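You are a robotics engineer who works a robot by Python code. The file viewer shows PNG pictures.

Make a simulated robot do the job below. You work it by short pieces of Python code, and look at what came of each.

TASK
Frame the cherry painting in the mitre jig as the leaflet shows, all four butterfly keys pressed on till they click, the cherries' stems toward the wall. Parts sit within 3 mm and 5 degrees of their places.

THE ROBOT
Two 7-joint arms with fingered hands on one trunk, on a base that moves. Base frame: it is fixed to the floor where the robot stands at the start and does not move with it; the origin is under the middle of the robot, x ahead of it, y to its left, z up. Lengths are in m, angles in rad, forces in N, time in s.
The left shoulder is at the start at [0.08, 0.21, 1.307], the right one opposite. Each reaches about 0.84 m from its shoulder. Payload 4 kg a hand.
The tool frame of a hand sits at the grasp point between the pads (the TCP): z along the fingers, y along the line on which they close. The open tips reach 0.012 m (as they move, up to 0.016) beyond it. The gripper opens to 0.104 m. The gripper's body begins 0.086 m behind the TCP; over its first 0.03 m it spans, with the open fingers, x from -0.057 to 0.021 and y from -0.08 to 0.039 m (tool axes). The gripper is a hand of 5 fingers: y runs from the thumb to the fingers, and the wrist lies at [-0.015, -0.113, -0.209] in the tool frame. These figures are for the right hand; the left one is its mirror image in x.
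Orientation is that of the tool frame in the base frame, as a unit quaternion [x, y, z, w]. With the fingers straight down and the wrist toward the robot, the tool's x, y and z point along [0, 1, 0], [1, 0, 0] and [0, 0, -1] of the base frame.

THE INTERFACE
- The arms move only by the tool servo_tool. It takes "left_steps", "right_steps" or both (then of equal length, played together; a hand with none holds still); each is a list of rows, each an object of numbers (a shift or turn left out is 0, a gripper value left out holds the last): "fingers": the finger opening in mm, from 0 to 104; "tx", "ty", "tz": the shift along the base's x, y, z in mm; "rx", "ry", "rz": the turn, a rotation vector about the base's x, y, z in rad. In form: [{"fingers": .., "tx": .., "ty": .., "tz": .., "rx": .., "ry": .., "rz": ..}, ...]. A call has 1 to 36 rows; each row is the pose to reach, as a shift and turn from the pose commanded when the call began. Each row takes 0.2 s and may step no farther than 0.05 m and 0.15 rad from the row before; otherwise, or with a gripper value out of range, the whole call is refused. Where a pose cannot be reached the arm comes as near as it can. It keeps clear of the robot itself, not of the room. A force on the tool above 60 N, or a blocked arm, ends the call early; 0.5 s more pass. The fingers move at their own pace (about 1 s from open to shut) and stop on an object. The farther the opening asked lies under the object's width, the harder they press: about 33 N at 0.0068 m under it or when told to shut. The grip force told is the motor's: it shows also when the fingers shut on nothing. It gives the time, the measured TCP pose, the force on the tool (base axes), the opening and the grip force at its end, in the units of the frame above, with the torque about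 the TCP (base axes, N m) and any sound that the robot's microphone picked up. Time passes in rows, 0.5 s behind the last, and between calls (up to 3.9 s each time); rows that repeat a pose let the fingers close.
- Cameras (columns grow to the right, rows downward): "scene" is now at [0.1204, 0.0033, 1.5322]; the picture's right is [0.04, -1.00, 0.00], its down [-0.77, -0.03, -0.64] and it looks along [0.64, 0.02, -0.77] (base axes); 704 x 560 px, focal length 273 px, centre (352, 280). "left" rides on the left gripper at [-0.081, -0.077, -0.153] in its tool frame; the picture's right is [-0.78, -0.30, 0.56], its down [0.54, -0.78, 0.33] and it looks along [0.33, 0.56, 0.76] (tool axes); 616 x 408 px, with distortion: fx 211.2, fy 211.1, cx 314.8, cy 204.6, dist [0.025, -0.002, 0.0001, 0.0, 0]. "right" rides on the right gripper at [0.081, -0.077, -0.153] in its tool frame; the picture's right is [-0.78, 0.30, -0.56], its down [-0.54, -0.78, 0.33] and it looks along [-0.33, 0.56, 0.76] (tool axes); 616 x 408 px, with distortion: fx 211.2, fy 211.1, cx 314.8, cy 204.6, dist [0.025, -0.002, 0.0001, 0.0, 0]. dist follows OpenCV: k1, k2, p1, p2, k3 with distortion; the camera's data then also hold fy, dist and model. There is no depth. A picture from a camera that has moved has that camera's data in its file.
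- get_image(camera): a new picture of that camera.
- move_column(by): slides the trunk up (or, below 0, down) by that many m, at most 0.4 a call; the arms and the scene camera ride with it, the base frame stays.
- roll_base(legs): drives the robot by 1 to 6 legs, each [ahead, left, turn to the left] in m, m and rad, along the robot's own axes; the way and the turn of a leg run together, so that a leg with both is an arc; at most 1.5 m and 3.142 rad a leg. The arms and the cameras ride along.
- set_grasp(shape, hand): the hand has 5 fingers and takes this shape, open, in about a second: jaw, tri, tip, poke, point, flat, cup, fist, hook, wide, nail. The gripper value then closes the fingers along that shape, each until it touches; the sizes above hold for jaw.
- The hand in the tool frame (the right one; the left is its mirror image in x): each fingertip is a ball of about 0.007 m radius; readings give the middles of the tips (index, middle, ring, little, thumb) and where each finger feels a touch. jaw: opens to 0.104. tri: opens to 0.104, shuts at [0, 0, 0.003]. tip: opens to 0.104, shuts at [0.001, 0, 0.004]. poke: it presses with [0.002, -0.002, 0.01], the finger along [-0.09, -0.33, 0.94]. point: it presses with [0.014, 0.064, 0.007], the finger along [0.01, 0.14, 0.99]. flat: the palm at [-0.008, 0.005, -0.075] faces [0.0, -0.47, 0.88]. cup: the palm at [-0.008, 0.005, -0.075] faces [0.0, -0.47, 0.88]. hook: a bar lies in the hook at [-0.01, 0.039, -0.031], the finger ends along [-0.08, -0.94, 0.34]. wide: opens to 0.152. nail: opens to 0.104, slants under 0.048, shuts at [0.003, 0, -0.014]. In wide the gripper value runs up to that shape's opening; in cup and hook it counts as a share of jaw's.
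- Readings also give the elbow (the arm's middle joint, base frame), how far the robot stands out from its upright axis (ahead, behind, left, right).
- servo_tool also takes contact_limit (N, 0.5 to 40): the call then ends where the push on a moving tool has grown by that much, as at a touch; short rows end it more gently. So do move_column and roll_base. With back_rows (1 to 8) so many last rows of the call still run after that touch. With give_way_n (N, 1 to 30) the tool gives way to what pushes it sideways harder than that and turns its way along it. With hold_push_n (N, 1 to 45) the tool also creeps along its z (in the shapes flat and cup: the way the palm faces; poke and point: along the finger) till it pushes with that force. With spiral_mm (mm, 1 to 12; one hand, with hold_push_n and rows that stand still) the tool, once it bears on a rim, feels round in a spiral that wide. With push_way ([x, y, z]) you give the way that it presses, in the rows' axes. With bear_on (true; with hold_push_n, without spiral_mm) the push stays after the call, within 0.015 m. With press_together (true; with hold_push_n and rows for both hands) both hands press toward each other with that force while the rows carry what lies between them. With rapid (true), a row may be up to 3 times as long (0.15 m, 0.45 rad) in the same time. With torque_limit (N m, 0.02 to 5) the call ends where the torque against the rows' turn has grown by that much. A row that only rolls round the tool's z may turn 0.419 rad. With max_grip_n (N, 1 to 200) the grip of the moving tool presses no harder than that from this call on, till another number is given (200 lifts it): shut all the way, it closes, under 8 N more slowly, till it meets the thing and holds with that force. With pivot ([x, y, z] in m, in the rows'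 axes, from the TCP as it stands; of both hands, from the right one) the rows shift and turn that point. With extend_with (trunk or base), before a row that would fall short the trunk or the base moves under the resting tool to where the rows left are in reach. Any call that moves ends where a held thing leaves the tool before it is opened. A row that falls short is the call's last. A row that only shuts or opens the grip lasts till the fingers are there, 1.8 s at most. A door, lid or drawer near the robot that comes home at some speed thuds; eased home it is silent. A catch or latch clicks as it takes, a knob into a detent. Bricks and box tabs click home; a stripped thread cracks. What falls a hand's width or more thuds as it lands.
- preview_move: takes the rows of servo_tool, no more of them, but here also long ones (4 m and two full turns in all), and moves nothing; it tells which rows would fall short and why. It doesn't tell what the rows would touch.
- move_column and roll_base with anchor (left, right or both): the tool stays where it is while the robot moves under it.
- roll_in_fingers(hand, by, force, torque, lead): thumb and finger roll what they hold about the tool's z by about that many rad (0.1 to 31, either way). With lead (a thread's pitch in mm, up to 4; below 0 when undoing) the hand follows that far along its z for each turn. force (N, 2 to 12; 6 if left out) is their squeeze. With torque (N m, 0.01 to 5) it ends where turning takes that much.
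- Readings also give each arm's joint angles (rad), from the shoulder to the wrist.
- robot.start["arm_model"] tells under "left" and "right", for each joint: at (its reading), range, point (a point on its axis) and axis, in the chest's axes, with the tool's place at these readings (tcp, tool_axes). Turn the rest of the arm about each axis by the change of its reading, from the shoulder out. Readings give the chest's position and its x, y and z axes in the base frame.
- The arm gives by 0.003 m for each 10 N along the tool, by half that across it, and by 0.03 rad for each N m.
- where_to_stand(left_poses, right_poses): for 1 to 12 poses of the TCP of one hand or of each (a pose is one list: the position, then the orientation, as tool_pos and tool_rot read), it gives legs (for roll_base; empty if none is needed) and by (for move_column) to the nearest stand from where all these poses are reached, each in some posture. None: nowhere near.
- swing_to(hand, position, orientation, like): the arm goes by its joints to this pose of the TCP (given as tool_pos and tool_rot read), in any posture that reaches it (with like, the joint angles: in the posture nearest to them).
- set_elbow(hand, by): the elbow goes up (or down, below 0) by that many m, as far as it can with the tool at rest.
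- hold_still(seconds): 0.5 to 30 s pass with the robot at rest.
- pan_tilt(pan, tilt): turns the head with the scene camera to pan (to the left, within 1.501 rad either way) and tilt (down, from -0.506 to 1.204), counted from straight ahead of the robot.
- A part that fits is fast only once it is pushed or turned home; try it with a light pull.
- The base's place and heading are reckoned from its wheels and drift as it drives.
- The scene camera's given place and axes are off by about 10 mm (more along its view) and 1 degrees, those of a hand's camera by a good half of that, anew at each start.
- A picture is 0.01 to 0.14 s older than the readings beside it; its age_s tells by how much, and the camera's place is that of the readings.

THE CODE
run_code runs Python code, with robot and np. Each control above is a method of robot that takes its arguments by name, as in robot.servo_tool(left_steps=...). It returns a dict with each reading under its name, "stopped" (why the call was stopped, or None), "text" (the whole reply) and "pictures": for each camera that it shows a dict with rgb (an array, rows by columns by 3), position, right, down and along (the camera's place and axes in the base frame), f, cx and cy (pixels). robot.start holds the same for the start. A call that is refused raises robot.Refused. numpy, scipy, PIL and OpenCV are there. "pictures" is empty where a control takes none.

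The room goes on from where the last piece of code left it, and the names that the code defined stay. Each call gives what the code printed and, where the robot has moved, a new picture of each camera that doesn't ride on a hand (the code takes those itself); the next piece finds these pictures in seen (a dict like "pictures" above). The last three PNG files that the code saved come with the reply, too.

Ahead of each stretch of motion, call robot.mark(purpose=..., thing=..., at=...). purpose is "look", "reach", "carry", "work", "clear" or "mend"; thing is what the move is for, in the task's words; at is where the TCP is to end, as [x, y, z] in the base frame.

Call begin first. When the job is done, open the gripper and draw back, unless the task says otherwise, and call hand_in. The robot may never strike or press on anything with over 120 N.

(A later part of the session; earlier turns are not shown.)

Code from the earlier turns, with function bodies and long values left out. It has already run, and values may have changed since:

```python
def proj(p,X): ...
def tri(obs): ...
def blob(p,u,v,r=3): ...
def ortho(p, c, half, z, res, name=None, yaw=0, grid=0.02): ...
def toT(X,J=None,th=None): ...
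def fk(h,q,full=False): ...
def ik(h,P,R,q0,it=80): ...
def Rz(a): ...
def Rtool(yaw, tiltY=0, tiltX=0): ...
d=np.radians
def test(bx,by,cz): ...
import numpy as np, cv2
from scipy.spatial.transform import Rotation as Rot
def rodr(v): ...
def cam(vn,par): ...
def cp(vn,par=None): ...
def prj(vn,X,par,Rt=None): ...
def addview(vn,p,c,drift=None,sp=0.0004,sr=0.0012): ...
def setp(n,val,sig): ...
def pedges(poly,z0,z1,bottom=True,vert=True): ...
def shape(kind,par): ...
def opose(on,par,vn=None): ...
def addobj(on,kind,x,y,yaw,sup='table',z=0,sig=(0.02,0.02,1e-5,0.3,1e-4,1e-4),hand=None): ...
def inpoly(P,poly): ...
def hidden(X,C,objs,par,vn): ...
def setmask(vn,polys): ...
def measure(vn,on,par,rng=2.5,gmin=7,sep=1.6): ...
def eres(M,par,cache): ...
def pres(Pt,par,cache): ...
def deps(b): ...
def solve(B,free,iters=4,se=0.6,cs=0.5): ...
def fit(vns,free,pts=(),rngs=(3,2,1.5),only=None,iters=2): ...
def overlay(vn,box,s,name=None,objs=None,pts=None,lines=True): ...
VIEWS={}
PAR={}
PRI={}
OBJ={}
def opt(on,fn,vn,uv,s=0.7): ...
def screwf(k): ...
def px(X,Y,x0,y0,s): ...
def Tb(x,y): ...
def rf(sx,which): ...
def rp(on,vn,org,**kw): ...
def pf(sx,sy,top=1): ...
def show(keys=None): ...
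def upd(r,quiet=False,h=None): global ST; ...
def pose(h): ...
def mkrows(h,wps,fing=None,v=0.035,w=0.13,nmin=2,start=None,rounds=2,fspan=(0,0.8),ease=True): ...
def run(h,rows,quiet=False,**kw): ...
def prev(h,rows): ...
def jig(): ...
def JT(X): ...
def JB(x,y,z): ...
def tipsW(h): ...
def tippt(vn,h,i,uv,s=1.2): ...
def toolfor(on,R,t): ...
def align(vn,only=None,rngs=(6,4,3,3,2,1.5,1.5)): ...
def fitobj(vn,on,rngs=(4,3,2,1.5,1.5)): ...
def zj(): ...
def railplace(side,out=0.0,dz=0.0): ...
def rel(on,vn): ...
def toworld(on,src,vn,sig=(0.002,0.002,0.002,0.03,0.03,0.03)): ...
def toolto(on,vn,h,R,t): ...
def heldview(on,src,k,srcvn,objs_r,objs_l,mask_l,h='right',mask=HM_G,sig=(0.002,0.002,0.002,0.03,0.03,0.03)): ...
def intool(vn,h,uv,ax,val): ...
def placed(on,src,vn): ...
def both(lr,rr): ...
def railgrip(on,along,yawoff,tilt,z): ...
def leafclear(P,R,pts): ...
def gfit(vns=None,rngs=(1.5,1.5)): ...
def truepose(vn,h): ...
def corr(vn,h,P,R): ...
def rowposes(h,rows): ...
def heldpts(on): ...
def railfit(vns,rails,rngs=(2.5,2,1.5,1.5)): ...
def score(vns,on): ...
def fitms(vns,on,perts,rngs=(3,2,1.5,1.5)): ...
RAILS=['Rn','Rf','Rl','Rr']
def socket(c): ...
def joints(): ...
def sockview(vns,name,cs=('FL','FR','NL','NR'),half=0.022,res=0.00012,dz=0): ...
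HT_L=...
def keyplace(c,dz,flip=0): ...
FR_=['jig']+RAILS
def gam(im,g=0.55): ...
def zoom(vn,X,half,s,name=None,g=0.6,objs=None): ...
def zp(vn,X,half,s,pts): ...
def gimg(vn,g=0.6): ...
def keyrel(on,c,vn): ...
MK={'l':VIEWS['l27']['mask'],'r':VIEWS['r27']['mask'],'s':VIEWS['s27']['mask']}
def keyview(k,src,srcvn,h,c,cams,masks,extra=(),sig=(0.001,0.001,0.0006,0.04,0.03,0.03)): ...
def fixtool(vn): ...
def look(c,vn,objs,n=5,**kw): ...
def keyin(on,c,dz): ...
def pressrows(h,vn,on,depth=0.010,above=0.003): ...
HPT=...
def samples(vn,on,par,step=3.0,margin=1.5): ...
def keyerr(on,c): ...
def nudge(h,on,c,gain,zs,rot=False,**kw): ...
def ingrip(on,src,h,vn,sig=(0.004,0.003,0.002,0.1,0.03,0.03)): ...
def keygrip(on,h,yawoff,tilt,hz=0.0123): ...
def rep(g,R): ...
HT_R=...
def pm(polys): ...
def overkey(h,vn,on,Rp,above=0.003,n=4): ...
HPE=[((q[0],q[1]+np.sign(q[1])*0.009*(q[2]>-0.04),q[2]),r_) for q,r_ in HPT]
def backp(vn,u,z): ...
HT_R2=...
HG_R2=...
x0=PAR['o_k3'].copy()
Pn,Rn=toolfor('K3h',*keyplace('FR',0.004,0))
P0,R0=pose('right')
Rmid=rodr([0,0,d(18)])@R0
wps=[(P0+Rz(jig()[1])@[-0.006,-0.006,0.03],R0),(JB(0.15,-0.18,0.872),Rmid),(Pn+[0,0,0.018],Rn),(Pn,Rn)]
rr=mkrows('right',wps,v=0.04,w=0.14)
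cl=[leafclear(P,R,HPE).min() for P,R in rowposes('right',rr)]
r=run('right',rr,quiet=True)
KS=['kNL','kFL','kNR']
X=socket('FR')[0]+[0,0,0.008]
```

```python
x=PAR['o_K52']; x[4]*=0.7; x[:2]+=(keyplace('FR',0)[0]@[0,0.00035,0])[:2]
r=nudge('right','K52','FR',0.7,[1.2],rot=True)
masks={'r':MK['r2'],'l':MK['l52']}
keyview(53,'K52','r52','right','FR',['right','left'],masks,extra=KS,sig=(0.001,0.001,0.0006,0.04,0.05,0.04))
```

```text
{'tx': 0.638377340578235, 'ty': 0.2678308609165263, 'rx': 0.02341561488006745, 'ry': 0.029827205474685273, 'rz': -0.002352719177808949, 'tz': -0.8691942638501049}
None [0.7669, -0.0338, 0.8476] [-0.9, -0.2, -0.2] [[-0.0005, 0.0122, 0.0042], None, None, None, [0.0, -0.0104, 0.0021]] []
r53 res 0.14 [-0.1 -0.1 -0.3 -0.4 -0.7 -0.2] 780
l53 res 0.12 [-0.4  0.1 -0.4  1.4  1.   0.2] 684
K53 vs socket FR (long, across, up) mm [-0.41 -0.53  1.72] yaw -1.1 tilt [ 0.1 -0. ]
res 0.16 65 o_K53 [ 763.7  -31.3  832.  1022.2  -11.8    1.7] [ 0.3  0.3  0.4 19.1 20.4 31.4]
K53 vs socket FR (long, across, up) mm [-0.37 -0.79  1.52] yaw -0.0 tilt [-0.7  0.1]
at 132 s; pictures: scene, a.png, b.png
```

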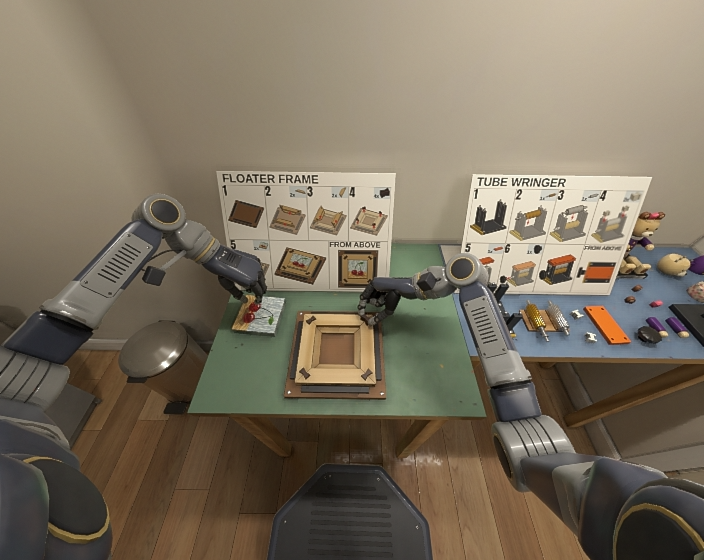

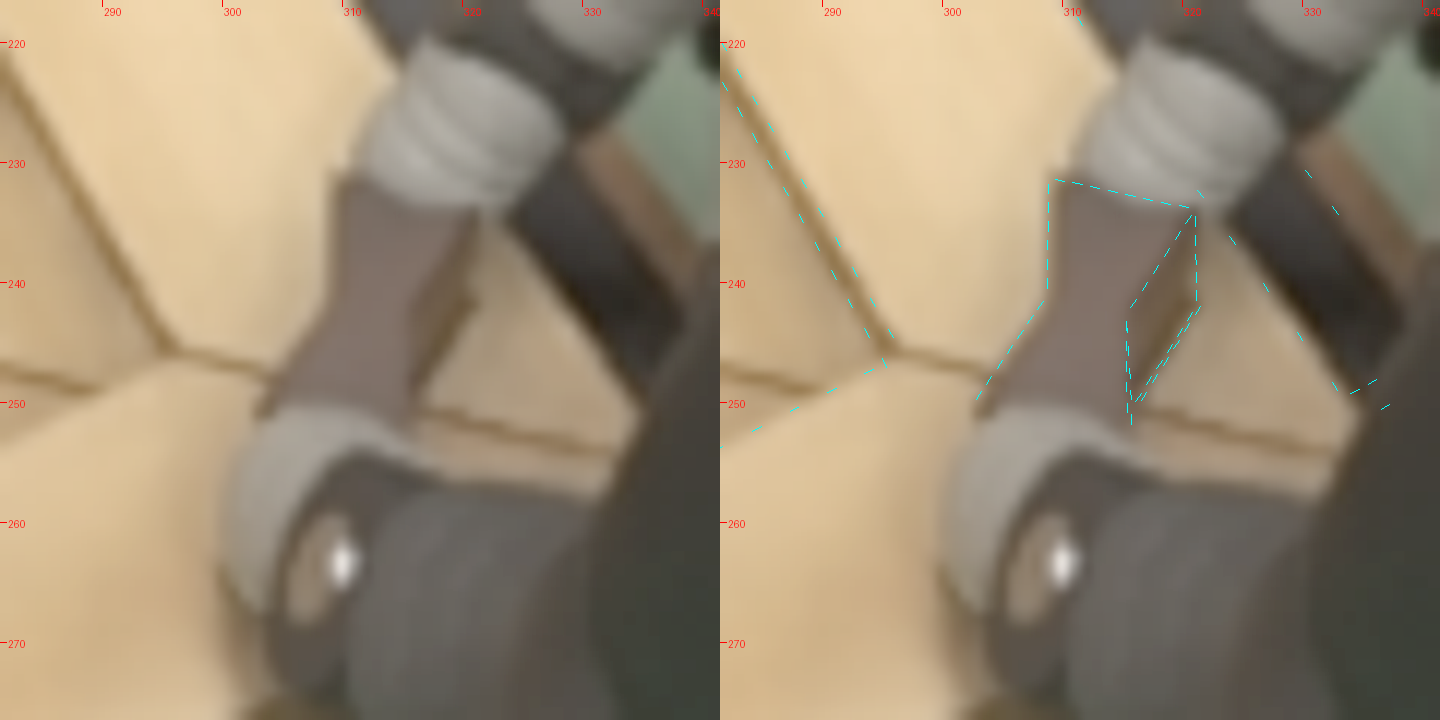

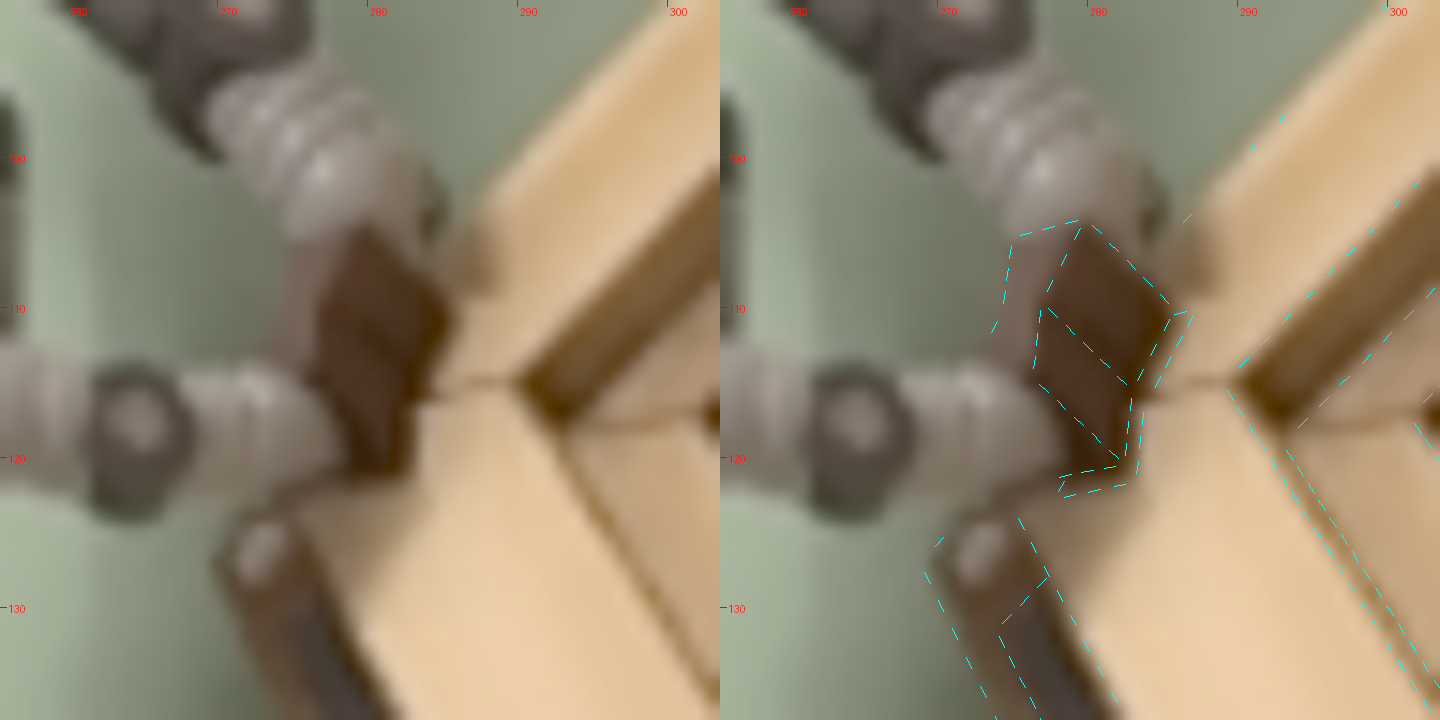

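```python
r=nudge('right','K53','FR',0.65,[0.6,-0.3,-1.2,-2.2,-3.2],contact_limit=2.5)
keyview(54,'K53','r53','right','FR',['right','left'],masks,extra=KS,sig=(0.001,0.001,0.001,0.04,0.1,0.05))
```

```text
{'tx': -0.31402624845123245, 'ty': 0.47563177241040594, 'tz': -4.722198079609516}
None [0.7665, -0.0333, 0.8429] [0.1, -0.5, 0.5] [[0.0005, 0.0122, 0.0036], None, None, None, [0.0005, -0.0106, 0.003]] []
r54 res 0.14 [ 0.3 -0.4 -1.1 -0.5 -1.  -0.6] 782
l54 res 0.13 [-0.3  0.2 -0.4  1.3  0.8  0.2] 685
K54 vs socket FR (long, across, up) mm [ 0.77 -0.02 -1.73] yaw -1.2 tilt [-0.8  0.6]
res 0.12 59 o_K54 [ 763.8  -30.   828.9 1024.6  -21.    -7.4] [ 0.3  0.4  0.4 19.2 21.2 35.9]
K54 vs socket FR (long, across, up) mm [ 0.79 -0.17 -1.6 ] yaw 0.1 tilt [-1.2 -0.4]
at 133 s; pictures: scene, a.png, b.png
```

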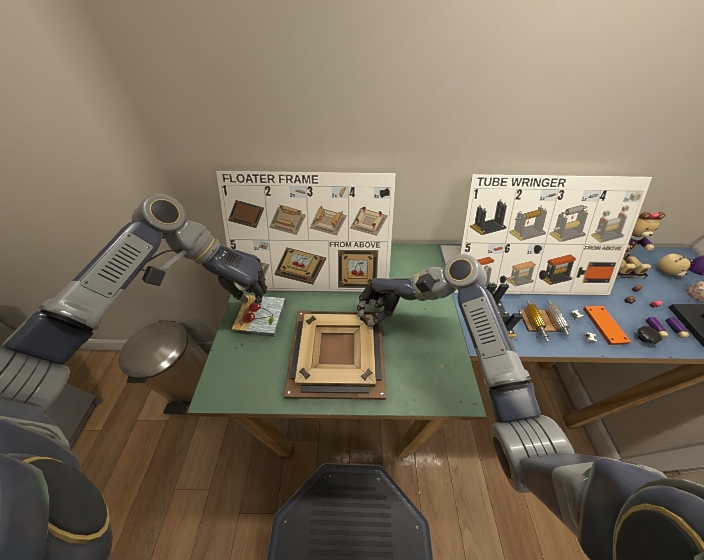

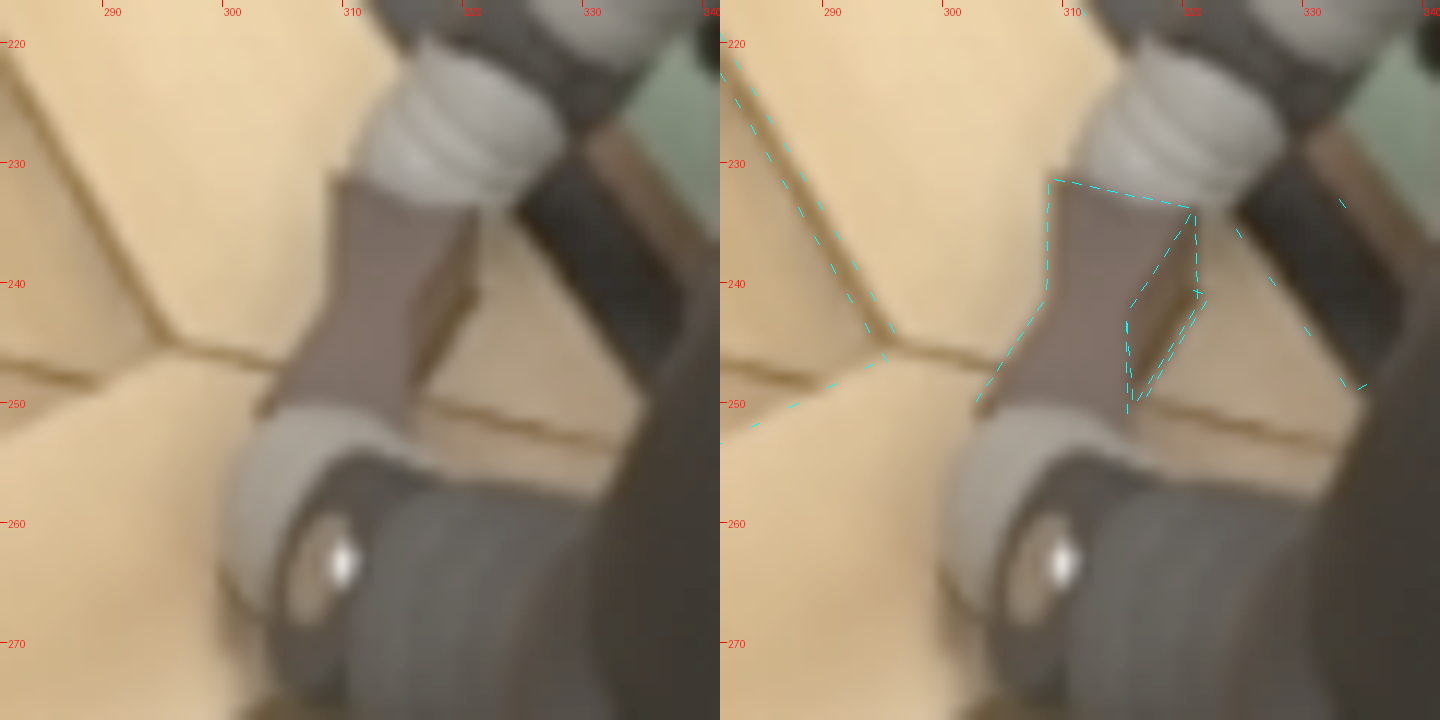

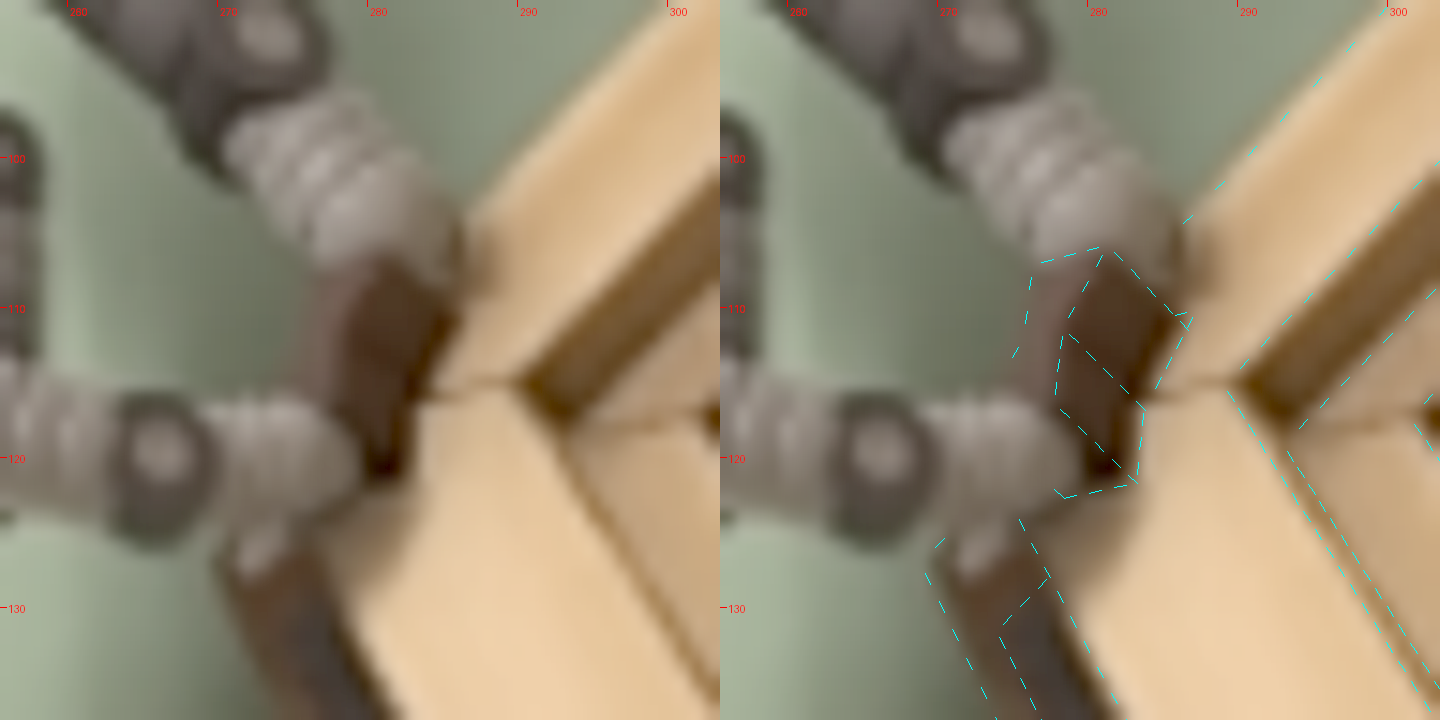

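```python
r=nudge('right','K54','FR',0.4,[-2.5,-3.4,-4.2],contact_limit=2)
keyview(55,'K54','r54','right','FR',['right','left'],masks,extra=KS,sig=(0.001,0.001,0.001,0.04,0.1,0.05))
e=keyerr('K55','FR')[1]
if e[2]<-1.5:
    rows=[dict(fingers=30,tz=0.3),dict(fingers=30,tz=0.8),dict(fingers=30,tz=1.8),dict(fingers=30,tz=6.0),dict(fingers=30,tz=11.0)]
    r=run('right',rows,quiet=True); print(r['stopped'],r['right_tool_pos'],r['right_ft_force'],r['right_grip_width'],r.get('right_touch'),[l for l in r['text'].split('\n') if 'heard' in l])
    keyin('kFR','FR',-0.009); KS=KS+['kFR']
    look('right','r56',FR_+KS,n=10); setmask('r56',[HT_R2]); align('r56',only=FR_,rngs=(4,3,2,1.5,1.5)); gimg('r56')
    look('left','l56',FR_+KS,n=10); VIEWS['l56']['mask']=MK['l52']; align('l56',only=FR_,rngs=(4,3,2,1.5,1.5)); gimg('l56')
    X=socket('FR')[0]+[0,0,0.008]
    zoom('r56',X,30,11,'a.png',g=0.45); zoom('l56',X,16,21,'b.png',g=0.5)
```

```text
{'tx': -0.2225224203804111, 'ty': -0.23371778954755099, 'tz': -2.604239215248901}
stopped in row 2 (right hand): the force on the tool changed by as much as was asked; the commanded pose now lies on the row's line, as far along as the tool got [0.7665, -0.0335, 0.8433] [-1.5, -0.1, 2.0] [[-0.0002, 0.0117, 0.0045], None, None, None, [-0.0012, -0.0106, 0.0044]] []
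r55 res 0.13 [ 0.2 -0.3 -1.2 -0.5 -0.9 -0.5] 783
l55 res 0.13 [-0.3  0.1 -0.4  1.4  0.7  0.2] 686
K55 vs socket FR (long, across, up) mm [ 0.61 -0.25 -1.25] yaw -0.9 tilt [-1.2 -0.1]
res 0.12 57 o_K55 [ 763.8  -30.   829.  1027.3  -20.   -23.2] [ 0.3  0.4  0.4 19.6 21.3 36.6]
K55 vs socket FR (long, across, up) mm [ 0.81 -0.19 -1.49] yaw 0.3 tilt [-1.1 -1.3]
at 134 s; pictures: scene, a.png, b.png
```

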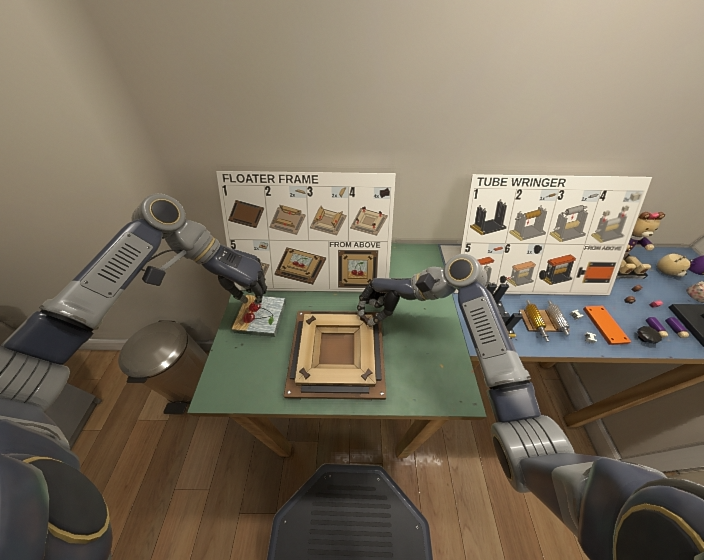

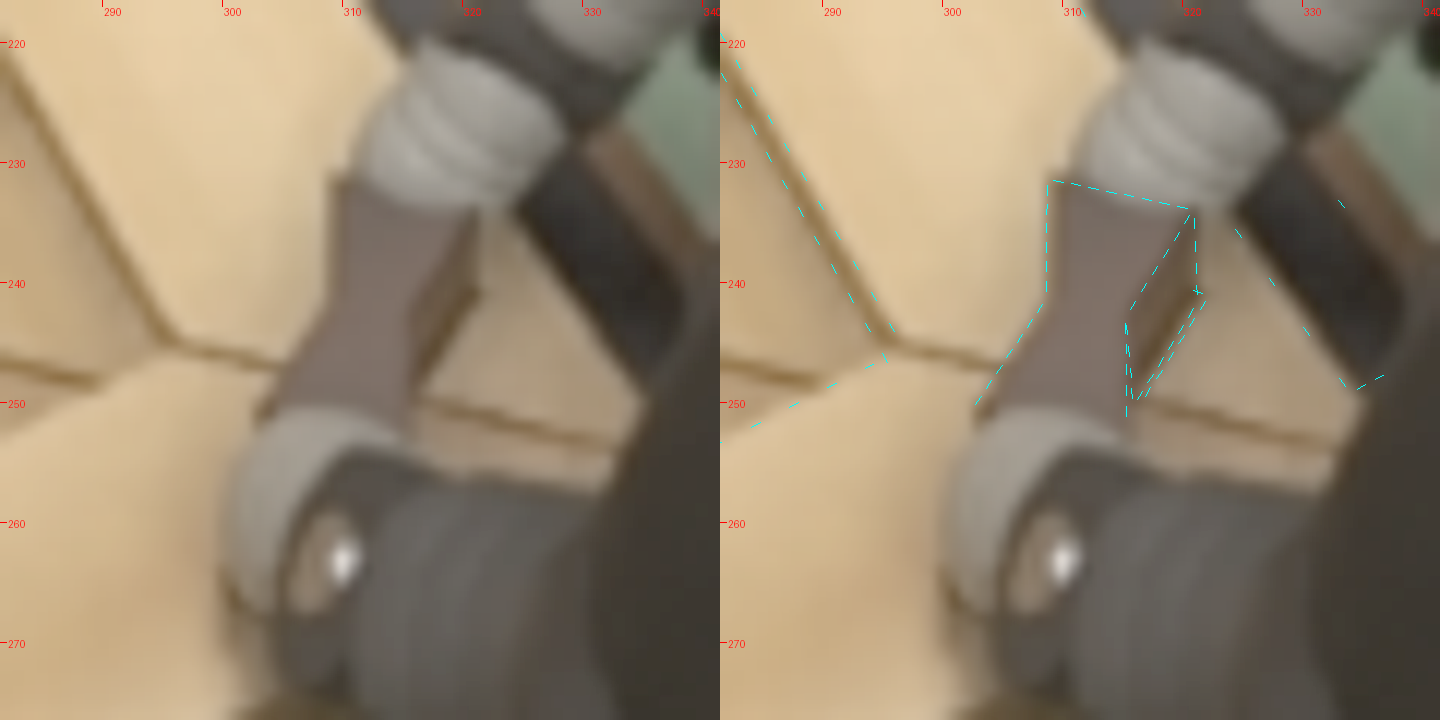

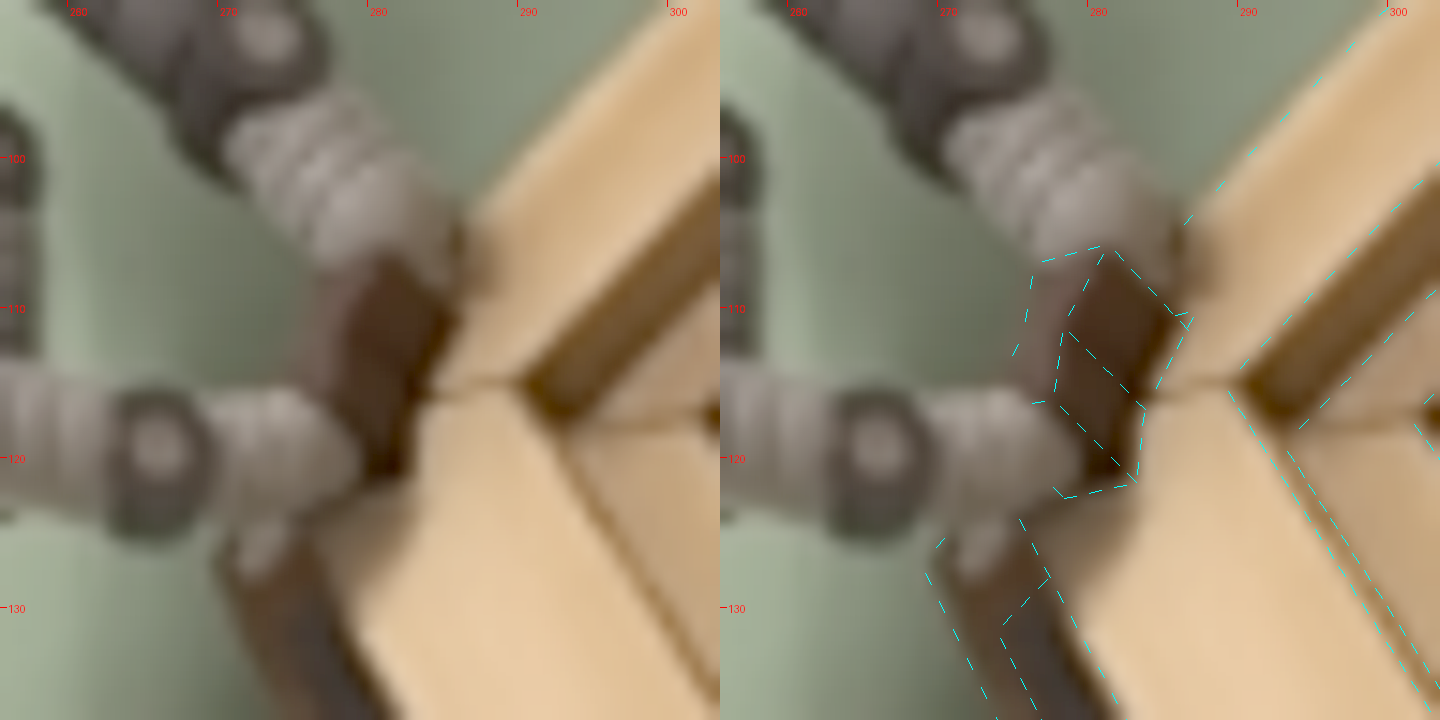

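```python
s=keyplace('FR',0)[0]@[-0.5,0,0]; b=dict(tx=float(s[0]),ty=float(s[1]),fingers=29)
rows=[dict(b,tz=0.3),dict(b,tz=0.8),dict(b,tz=1.8),dict(b,tz=6.0),dict(b,tz=11.0)]
r=run('right',rows,quiet=True); print(r['stopped'],r['right_tool_pos'],r['right_ft_force'],r['right_grip_width'],r.get('right_touch'),[l for l in r['text'].split('\n') if 'heard' in l])
keyin('kFR','FR',-0.009); KS=['kNL','kFL','kNR','kFR']
look('right','r56',FR_+KS,n=10); setmask('r56',[HT_R2]); align('r56',only=FR_,rngs=(4,3,2,1.5,1.5)); gimg('r56')
look('left','l56',FR_+KS,n=10); VIEWS['l56']['mask']=MK['l52']; align('l56',only=FR_,rngs=(4,3,2,1.5,1.5)); gimg('l56')
X=socket('FR')[0]+[0,0,0.008]
zoom('r56',X,30,11,'a.png',g=0.45); zoom('l56',X,16,21,'b.png',g=0.5)
```

```text
None [0.7672, -0.0333, 0.8542] [-0.5, 0.2, -0.2] 0.0304 None []
r56 res 0.13 [ 0.2 -0.8 -0.1 -0.1 -0.5  0. ] 824
l56 res 0.13 [-0.3  0.1 -0.4  1.3  0.8  0.2] 688
at 136 s; pictures: scene, a.png, b.png
```

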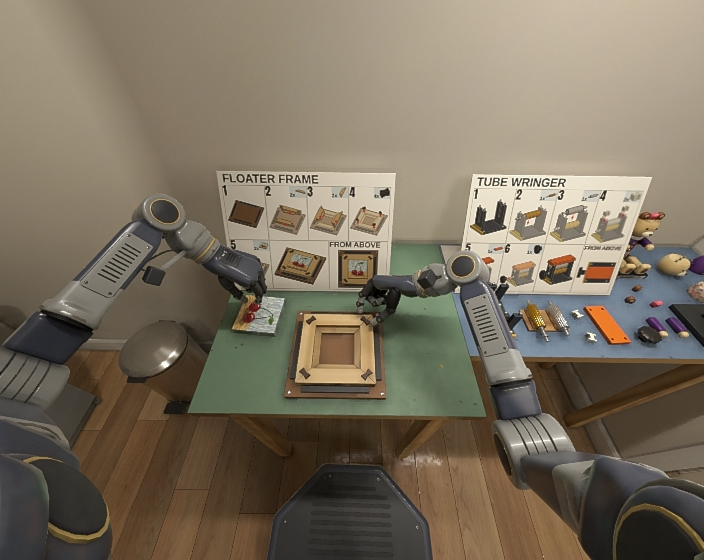

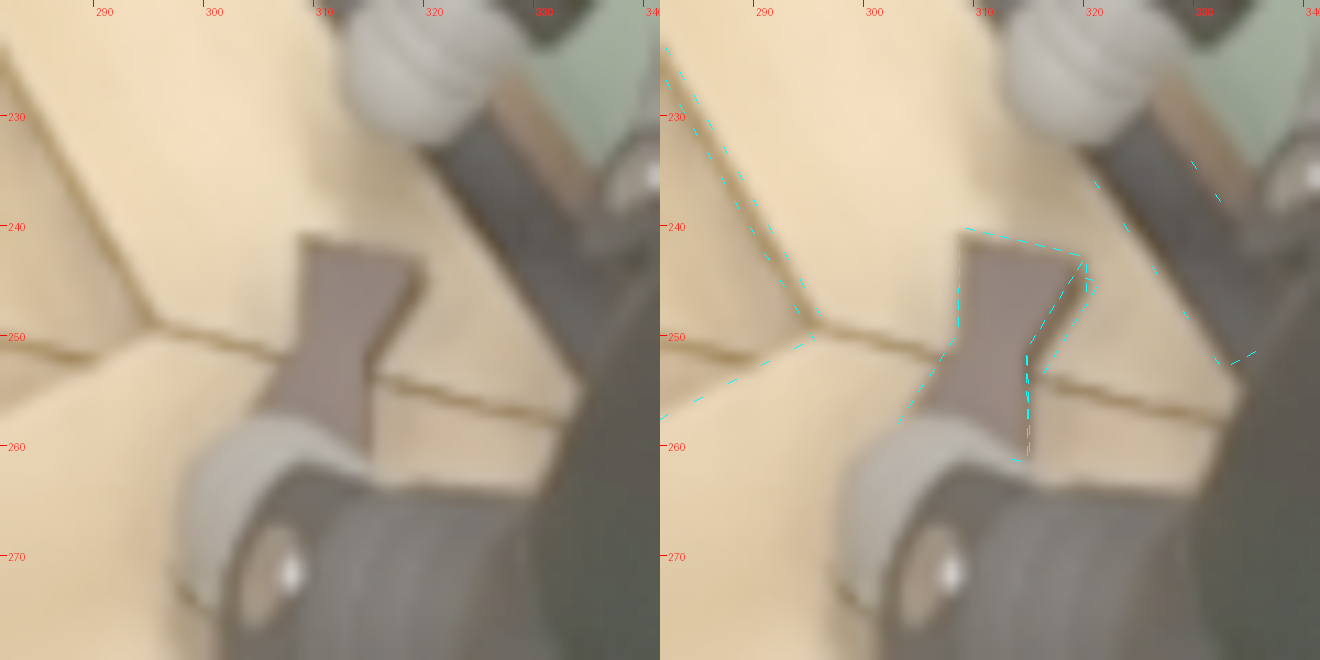

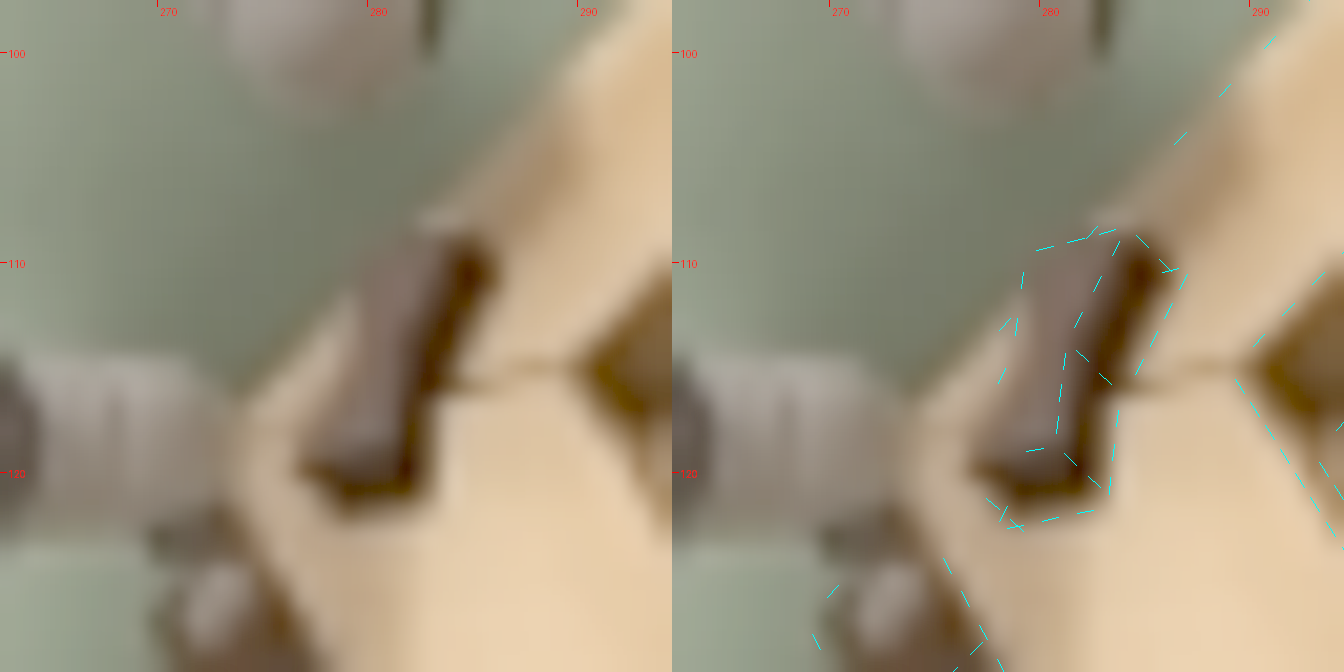

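```python
fitobj(['r56','l56'],'kFR',rngs=(2.5,2,1.5,1.5)); keyrel('kFR','FR','r56')
def overkey2(h,vn,on,Rp,f1,fing,above=0.004,n=4):
    R,t=opose(on,PAR); top=t+R@np.array([0,0,PAR['d_key'][3]]); Pt,Rt=truepose(vn,h); f=np.array(f1)
    a=Pt+Rt@f; b=top+[0,0,0.0073+above]; rv=Rot.from_matrix(Rp@Rt.T).as_rotvec(); rows=[]
    for s in np.interp(np.arange(1,n+1)/n,[0,0.25,0.75,1],[0,0.2,0.87,1]):
        Q=rodr(rv*s); tip=a+(b-a)*np.array([s,s,s*s]); dp=(tip-Q@Rt@f-Pt)*1000
        rows.append(dict(zip(('tx','ty','tz','rx','ry','rz'),map(float,np.r_[dp,rv*s])),fingers=fing))
    print('tip from',a,'to',b); return rows
Rp=Rtool(jig()[1]+d(45),d(14))
rows=overkey2('right','r56','kFR',Rp,[0.0009,0.0155,0.0052],17,n=4)
for P,R in rowposes('right',rows): print(np.round(P,4),np.round([(P+R@np.array(q))[2]-0.8304 for q in [[0.0009,0.0155,0.0052],[0,-0.017,0.003]]],4),leafclear(P,R,HPT).min())
assert robot.preview_move(right_steps=rows)['text'].startswith('every row')
robot.mark(purpose='work',thing='fourth butterfly key',at=[float(x) for x in rowposes('right',rows)[-1][0]-[0,0,0.005]])
r=run('right',rows,quiet=True); print(r['stopped'],r['right_tool_pos'],r['right_ft_force'],r.get('right_touch'),r['right_fingertips'])
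look('right','r57',FR_+KS,n=8); setmask('r57',[HT_R]); align('r57',only=FR_,rngs=(4,3,2,1.5,1.5))
pr=pressrows('right','r57','kFR',depth=0.011); print(pr[1],pr[-1])
if np.hypot(pr[-1]['tx'],pr[-1]['ty'])<4:
    r=run('right',pr,quiet=True,contact_limit=20); print(r['stopped'],r['right_tool_pos'],r['right_ft_force'],r.get('right_touch'),[l for l in r['text'].split('\n') if 'heard' in l])
look('left','l58',FR_+KS+['P'],n=10); VIEWS['l58']['mask']=MK['l52']; align('l58',only=FR_,rngs=(4,3,2,1.5,1.5))
look('right','r58',FR_+KS+['P'],n=8); setmask('r58',[HT_R]); align('r58',only=FR_,rngs=(4,3,2,1.5,1.5))
zoom('r58',X,30,11,'a.png',g=0.45); zoom('l58',X,16,21,'b.png',g=0.5)
```

```text
res 0.14 46 o_kFR [ 763.2  -30.5  821.  1024.   -12.4   -4.4] [ 0.3  0.3  0.4 15.3 21.9 26.1]
kFR vs socket FR (long, across, up) mm [-0.02  0.06 -9.46] yaw 0.1 tilt [-0.7 -0.3]
tip from [ 0.7718 -0.0189  0.8502] to [ 0.763  -0.0305  0.848 ]
[ 0.7653 -0.0355  0.8546] [0.021  0.0209] 64.0
[ 0.7621 -0.0391  0.8547] [0.0204 0.0212] 76.0
[ 0.7589 -0.0427  0.8543] [0.0193 0.0209] 88.0
[ 0.7576 -0.0441  0.854 ] [0.0188 0.0206] 93.0
None [0.7568, -0.044, 0.8532] [0.1, 0.0, -0.2] None [[0.0001, 0.0151, 0.0037], [-0.009, -0.004, -0.0477], [-0.0253, -0.0069, -0.0544], [-0.036, -0.008, -0.0607], [-0.0001, -0.0164, 0.0024]]
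r57 res 0.17 [-0.4 -0.2 -1.5 -1.6 -0.7 -0.1] 863
{'tx': -0.555504878348434, 'ty': 1.2990037792910345, 'tz': -3.245489874185828} {'tx': -0.555504878348434, 'ty': 1.2990037792910345, 'tz': -17.24548987418583}
stopped in row 9 (right hand): the force on the tool changed by as much as was asked; the commanded pose now lies on the row's line, as far along as the tool got [0.7558, -0.0421, 0.8483] [0.1, 0.1, 3.7] [[-0.0048, 0.0182, 0.0109], None, None, None, None] ['heard: snap']
l58 res 0.12 [-0.2  0.1 -0.4  1.4  0.6  0.3] 687
r58 res 0.16 [-0.1 -0.6 -0.5 -1.2 -0.7  0.4] 853
at 140 s; pictures: scene, a.png, b.png
```

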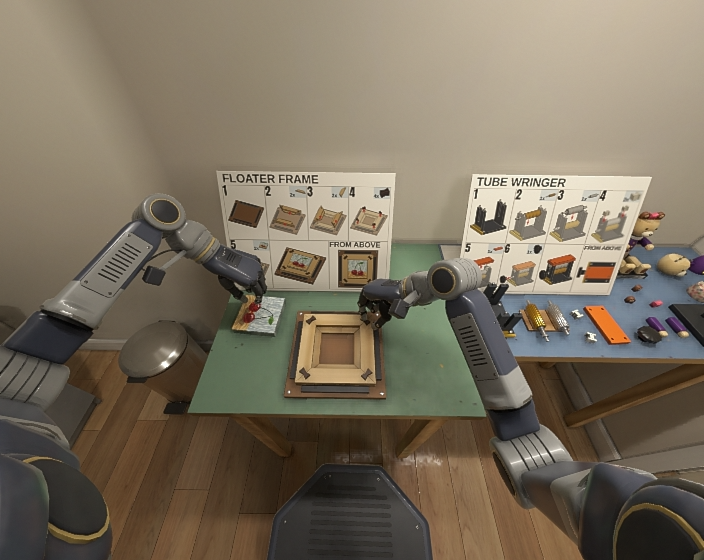

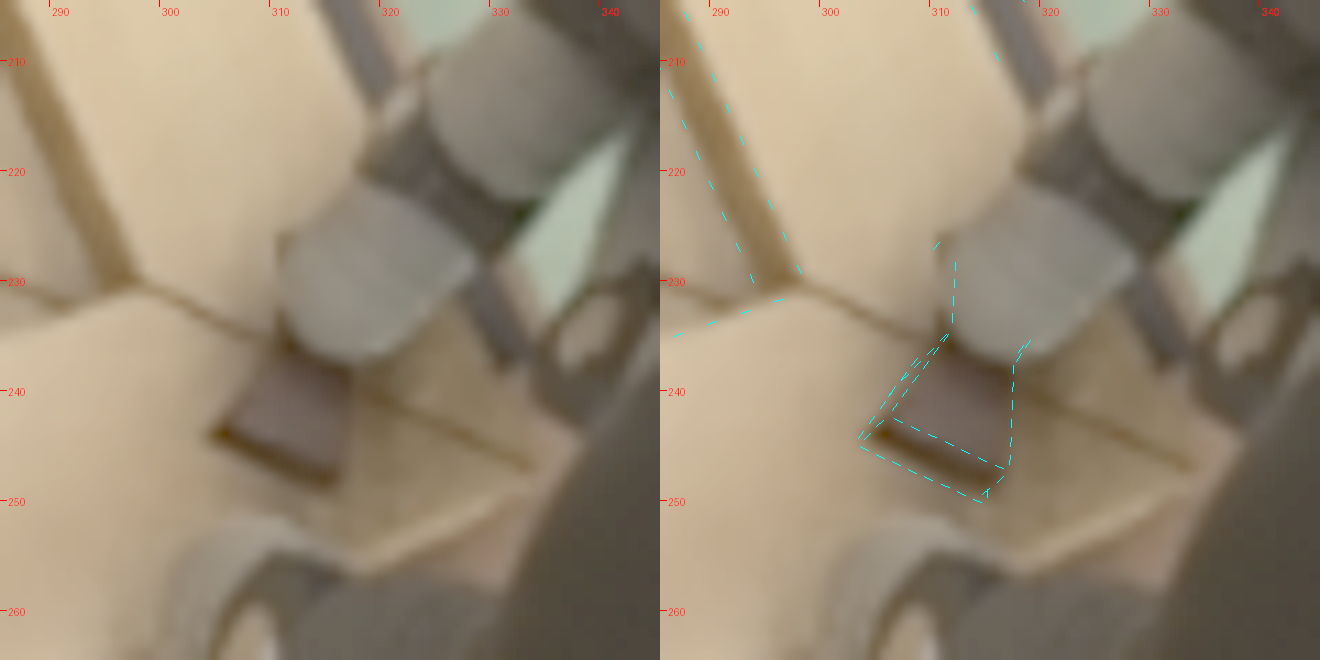

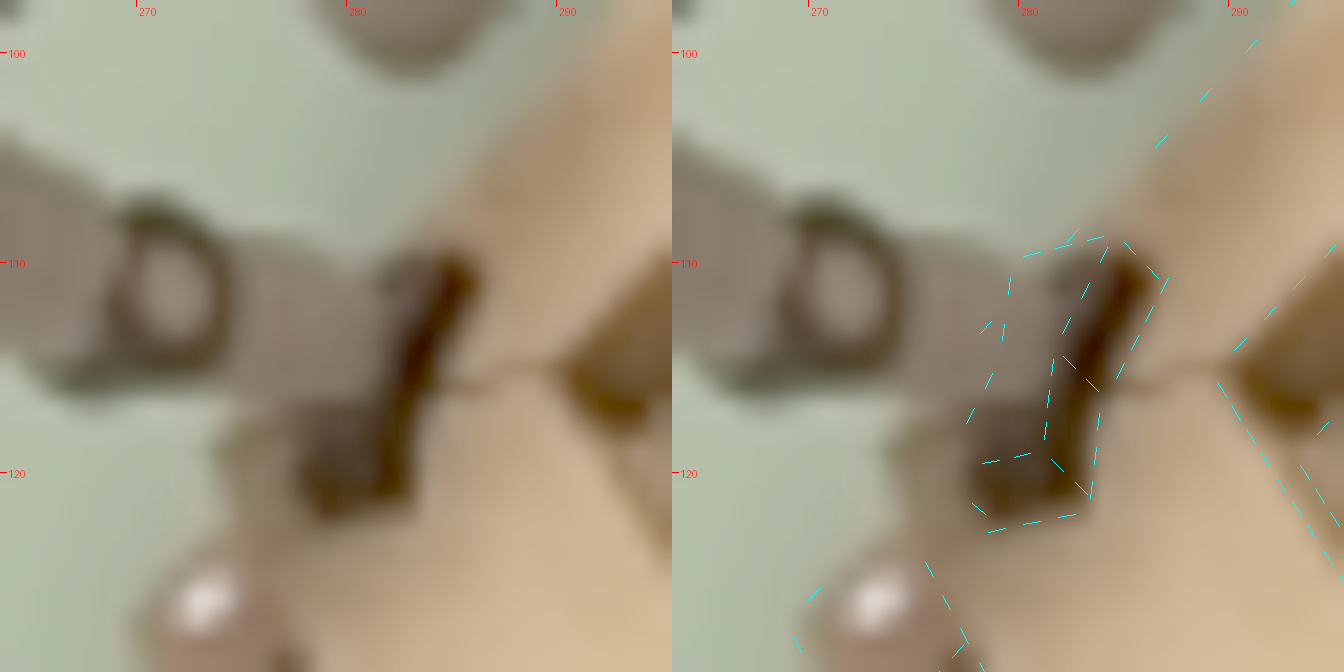

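```python
keyin('kFR','FR',-0.0104)
print({k:np.round(v*1000,1) for k,v in PAR.items() if k.startswith('d_')}); print(OBJ['P'],PRI['o_P'])
setmask('l58',[HT_L,[(230,55),(255,66),(276,85),(290,100),(286,107),(281,103),(274,103),(270,112),(276,115),(278,120),(274,124),(250,124),(230,120)]])
gimg('l58'); gimg('r58')
PRI['o_P']=(PAR['o_P'].copy(),np.array([0.002,0.002,1e-5,0.03,1e-4,1e-4]))
fitobj(['l58','r58'],'P',rngs=(2.5,2,1.5,1.5)); print(JT(opose('P',PAR)[1]),np.degrees(PAR['o_P'][3]-jig()[1]))
railfit(['l58','r58'],RAILS); joints()
overlay('l58',(280,175,430,325),7,'a.png'); overlay('r58',(130,60,400,330),4,'b.png')
```

```text
{'d_jig': array([104.5,  11.6,  82.9,  13.5,  69.7,   6.7,  95.5,   0.6]), 'd_rail': array([164. ,  29.9,  14.1,  18.7,   7.8,  25.4,   3.8,   6.9,  11.2,  10.6]), 'd_key': array([10.5,  3.2,  6.1, 15.6]), 'd_paint': array([50.9, 51. , 18.5])}
{'kind': 'paint', 'on': 'table', 'hand': None} (array([ 0.7497,  0.2403,  0.    , -1.4325,  0.    ,  0.    ]), array([0.02  , 0.02  , 0.    , 0.3   , 0.0001, 0.0001]))
res 0.14 243 o_P [  728.4   228.9     0.  -1424.     -0.      0. ] [0.1 0.1 0.  2.1 0.1 0.1]
[0.0912 0.1963 0.8001] -95.17969452743263
res 0.21 [array([-0.3,  0. , -0.5,  1.3,  0.6,  0.7]), array([ 0.1, -0.8, -0.5, -0.7, -0.2,  0.7])]
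Rn in jig frame mm [-82.55  -0.28   0.  ] yaw 89.99 tilt [0. 0.]
Rf in jig frame mm [82.59  0.09  0.  ] yaw -89.83 tilt [0. 0.]
Rl in jig frame mm [-0.44 82.21  0.  ] yaw 0.15 tilt [0. 0.]
Rr in jig frame mm [ -0.11 -82.47   0.  ] yaw -179.77 tilt [0. 0.]
NL [-64.5  63.9] offset -0.13 gap 0.31
FL [64.1 64.3] offset 0.32 gap 0.79
FR [ 64.4 -64.2] offset 0.50 gap 0.84
NR [-64.4 -64.6] offset -0.05 gap 0.56
at 140 s; pictures: a.png, b.png
```

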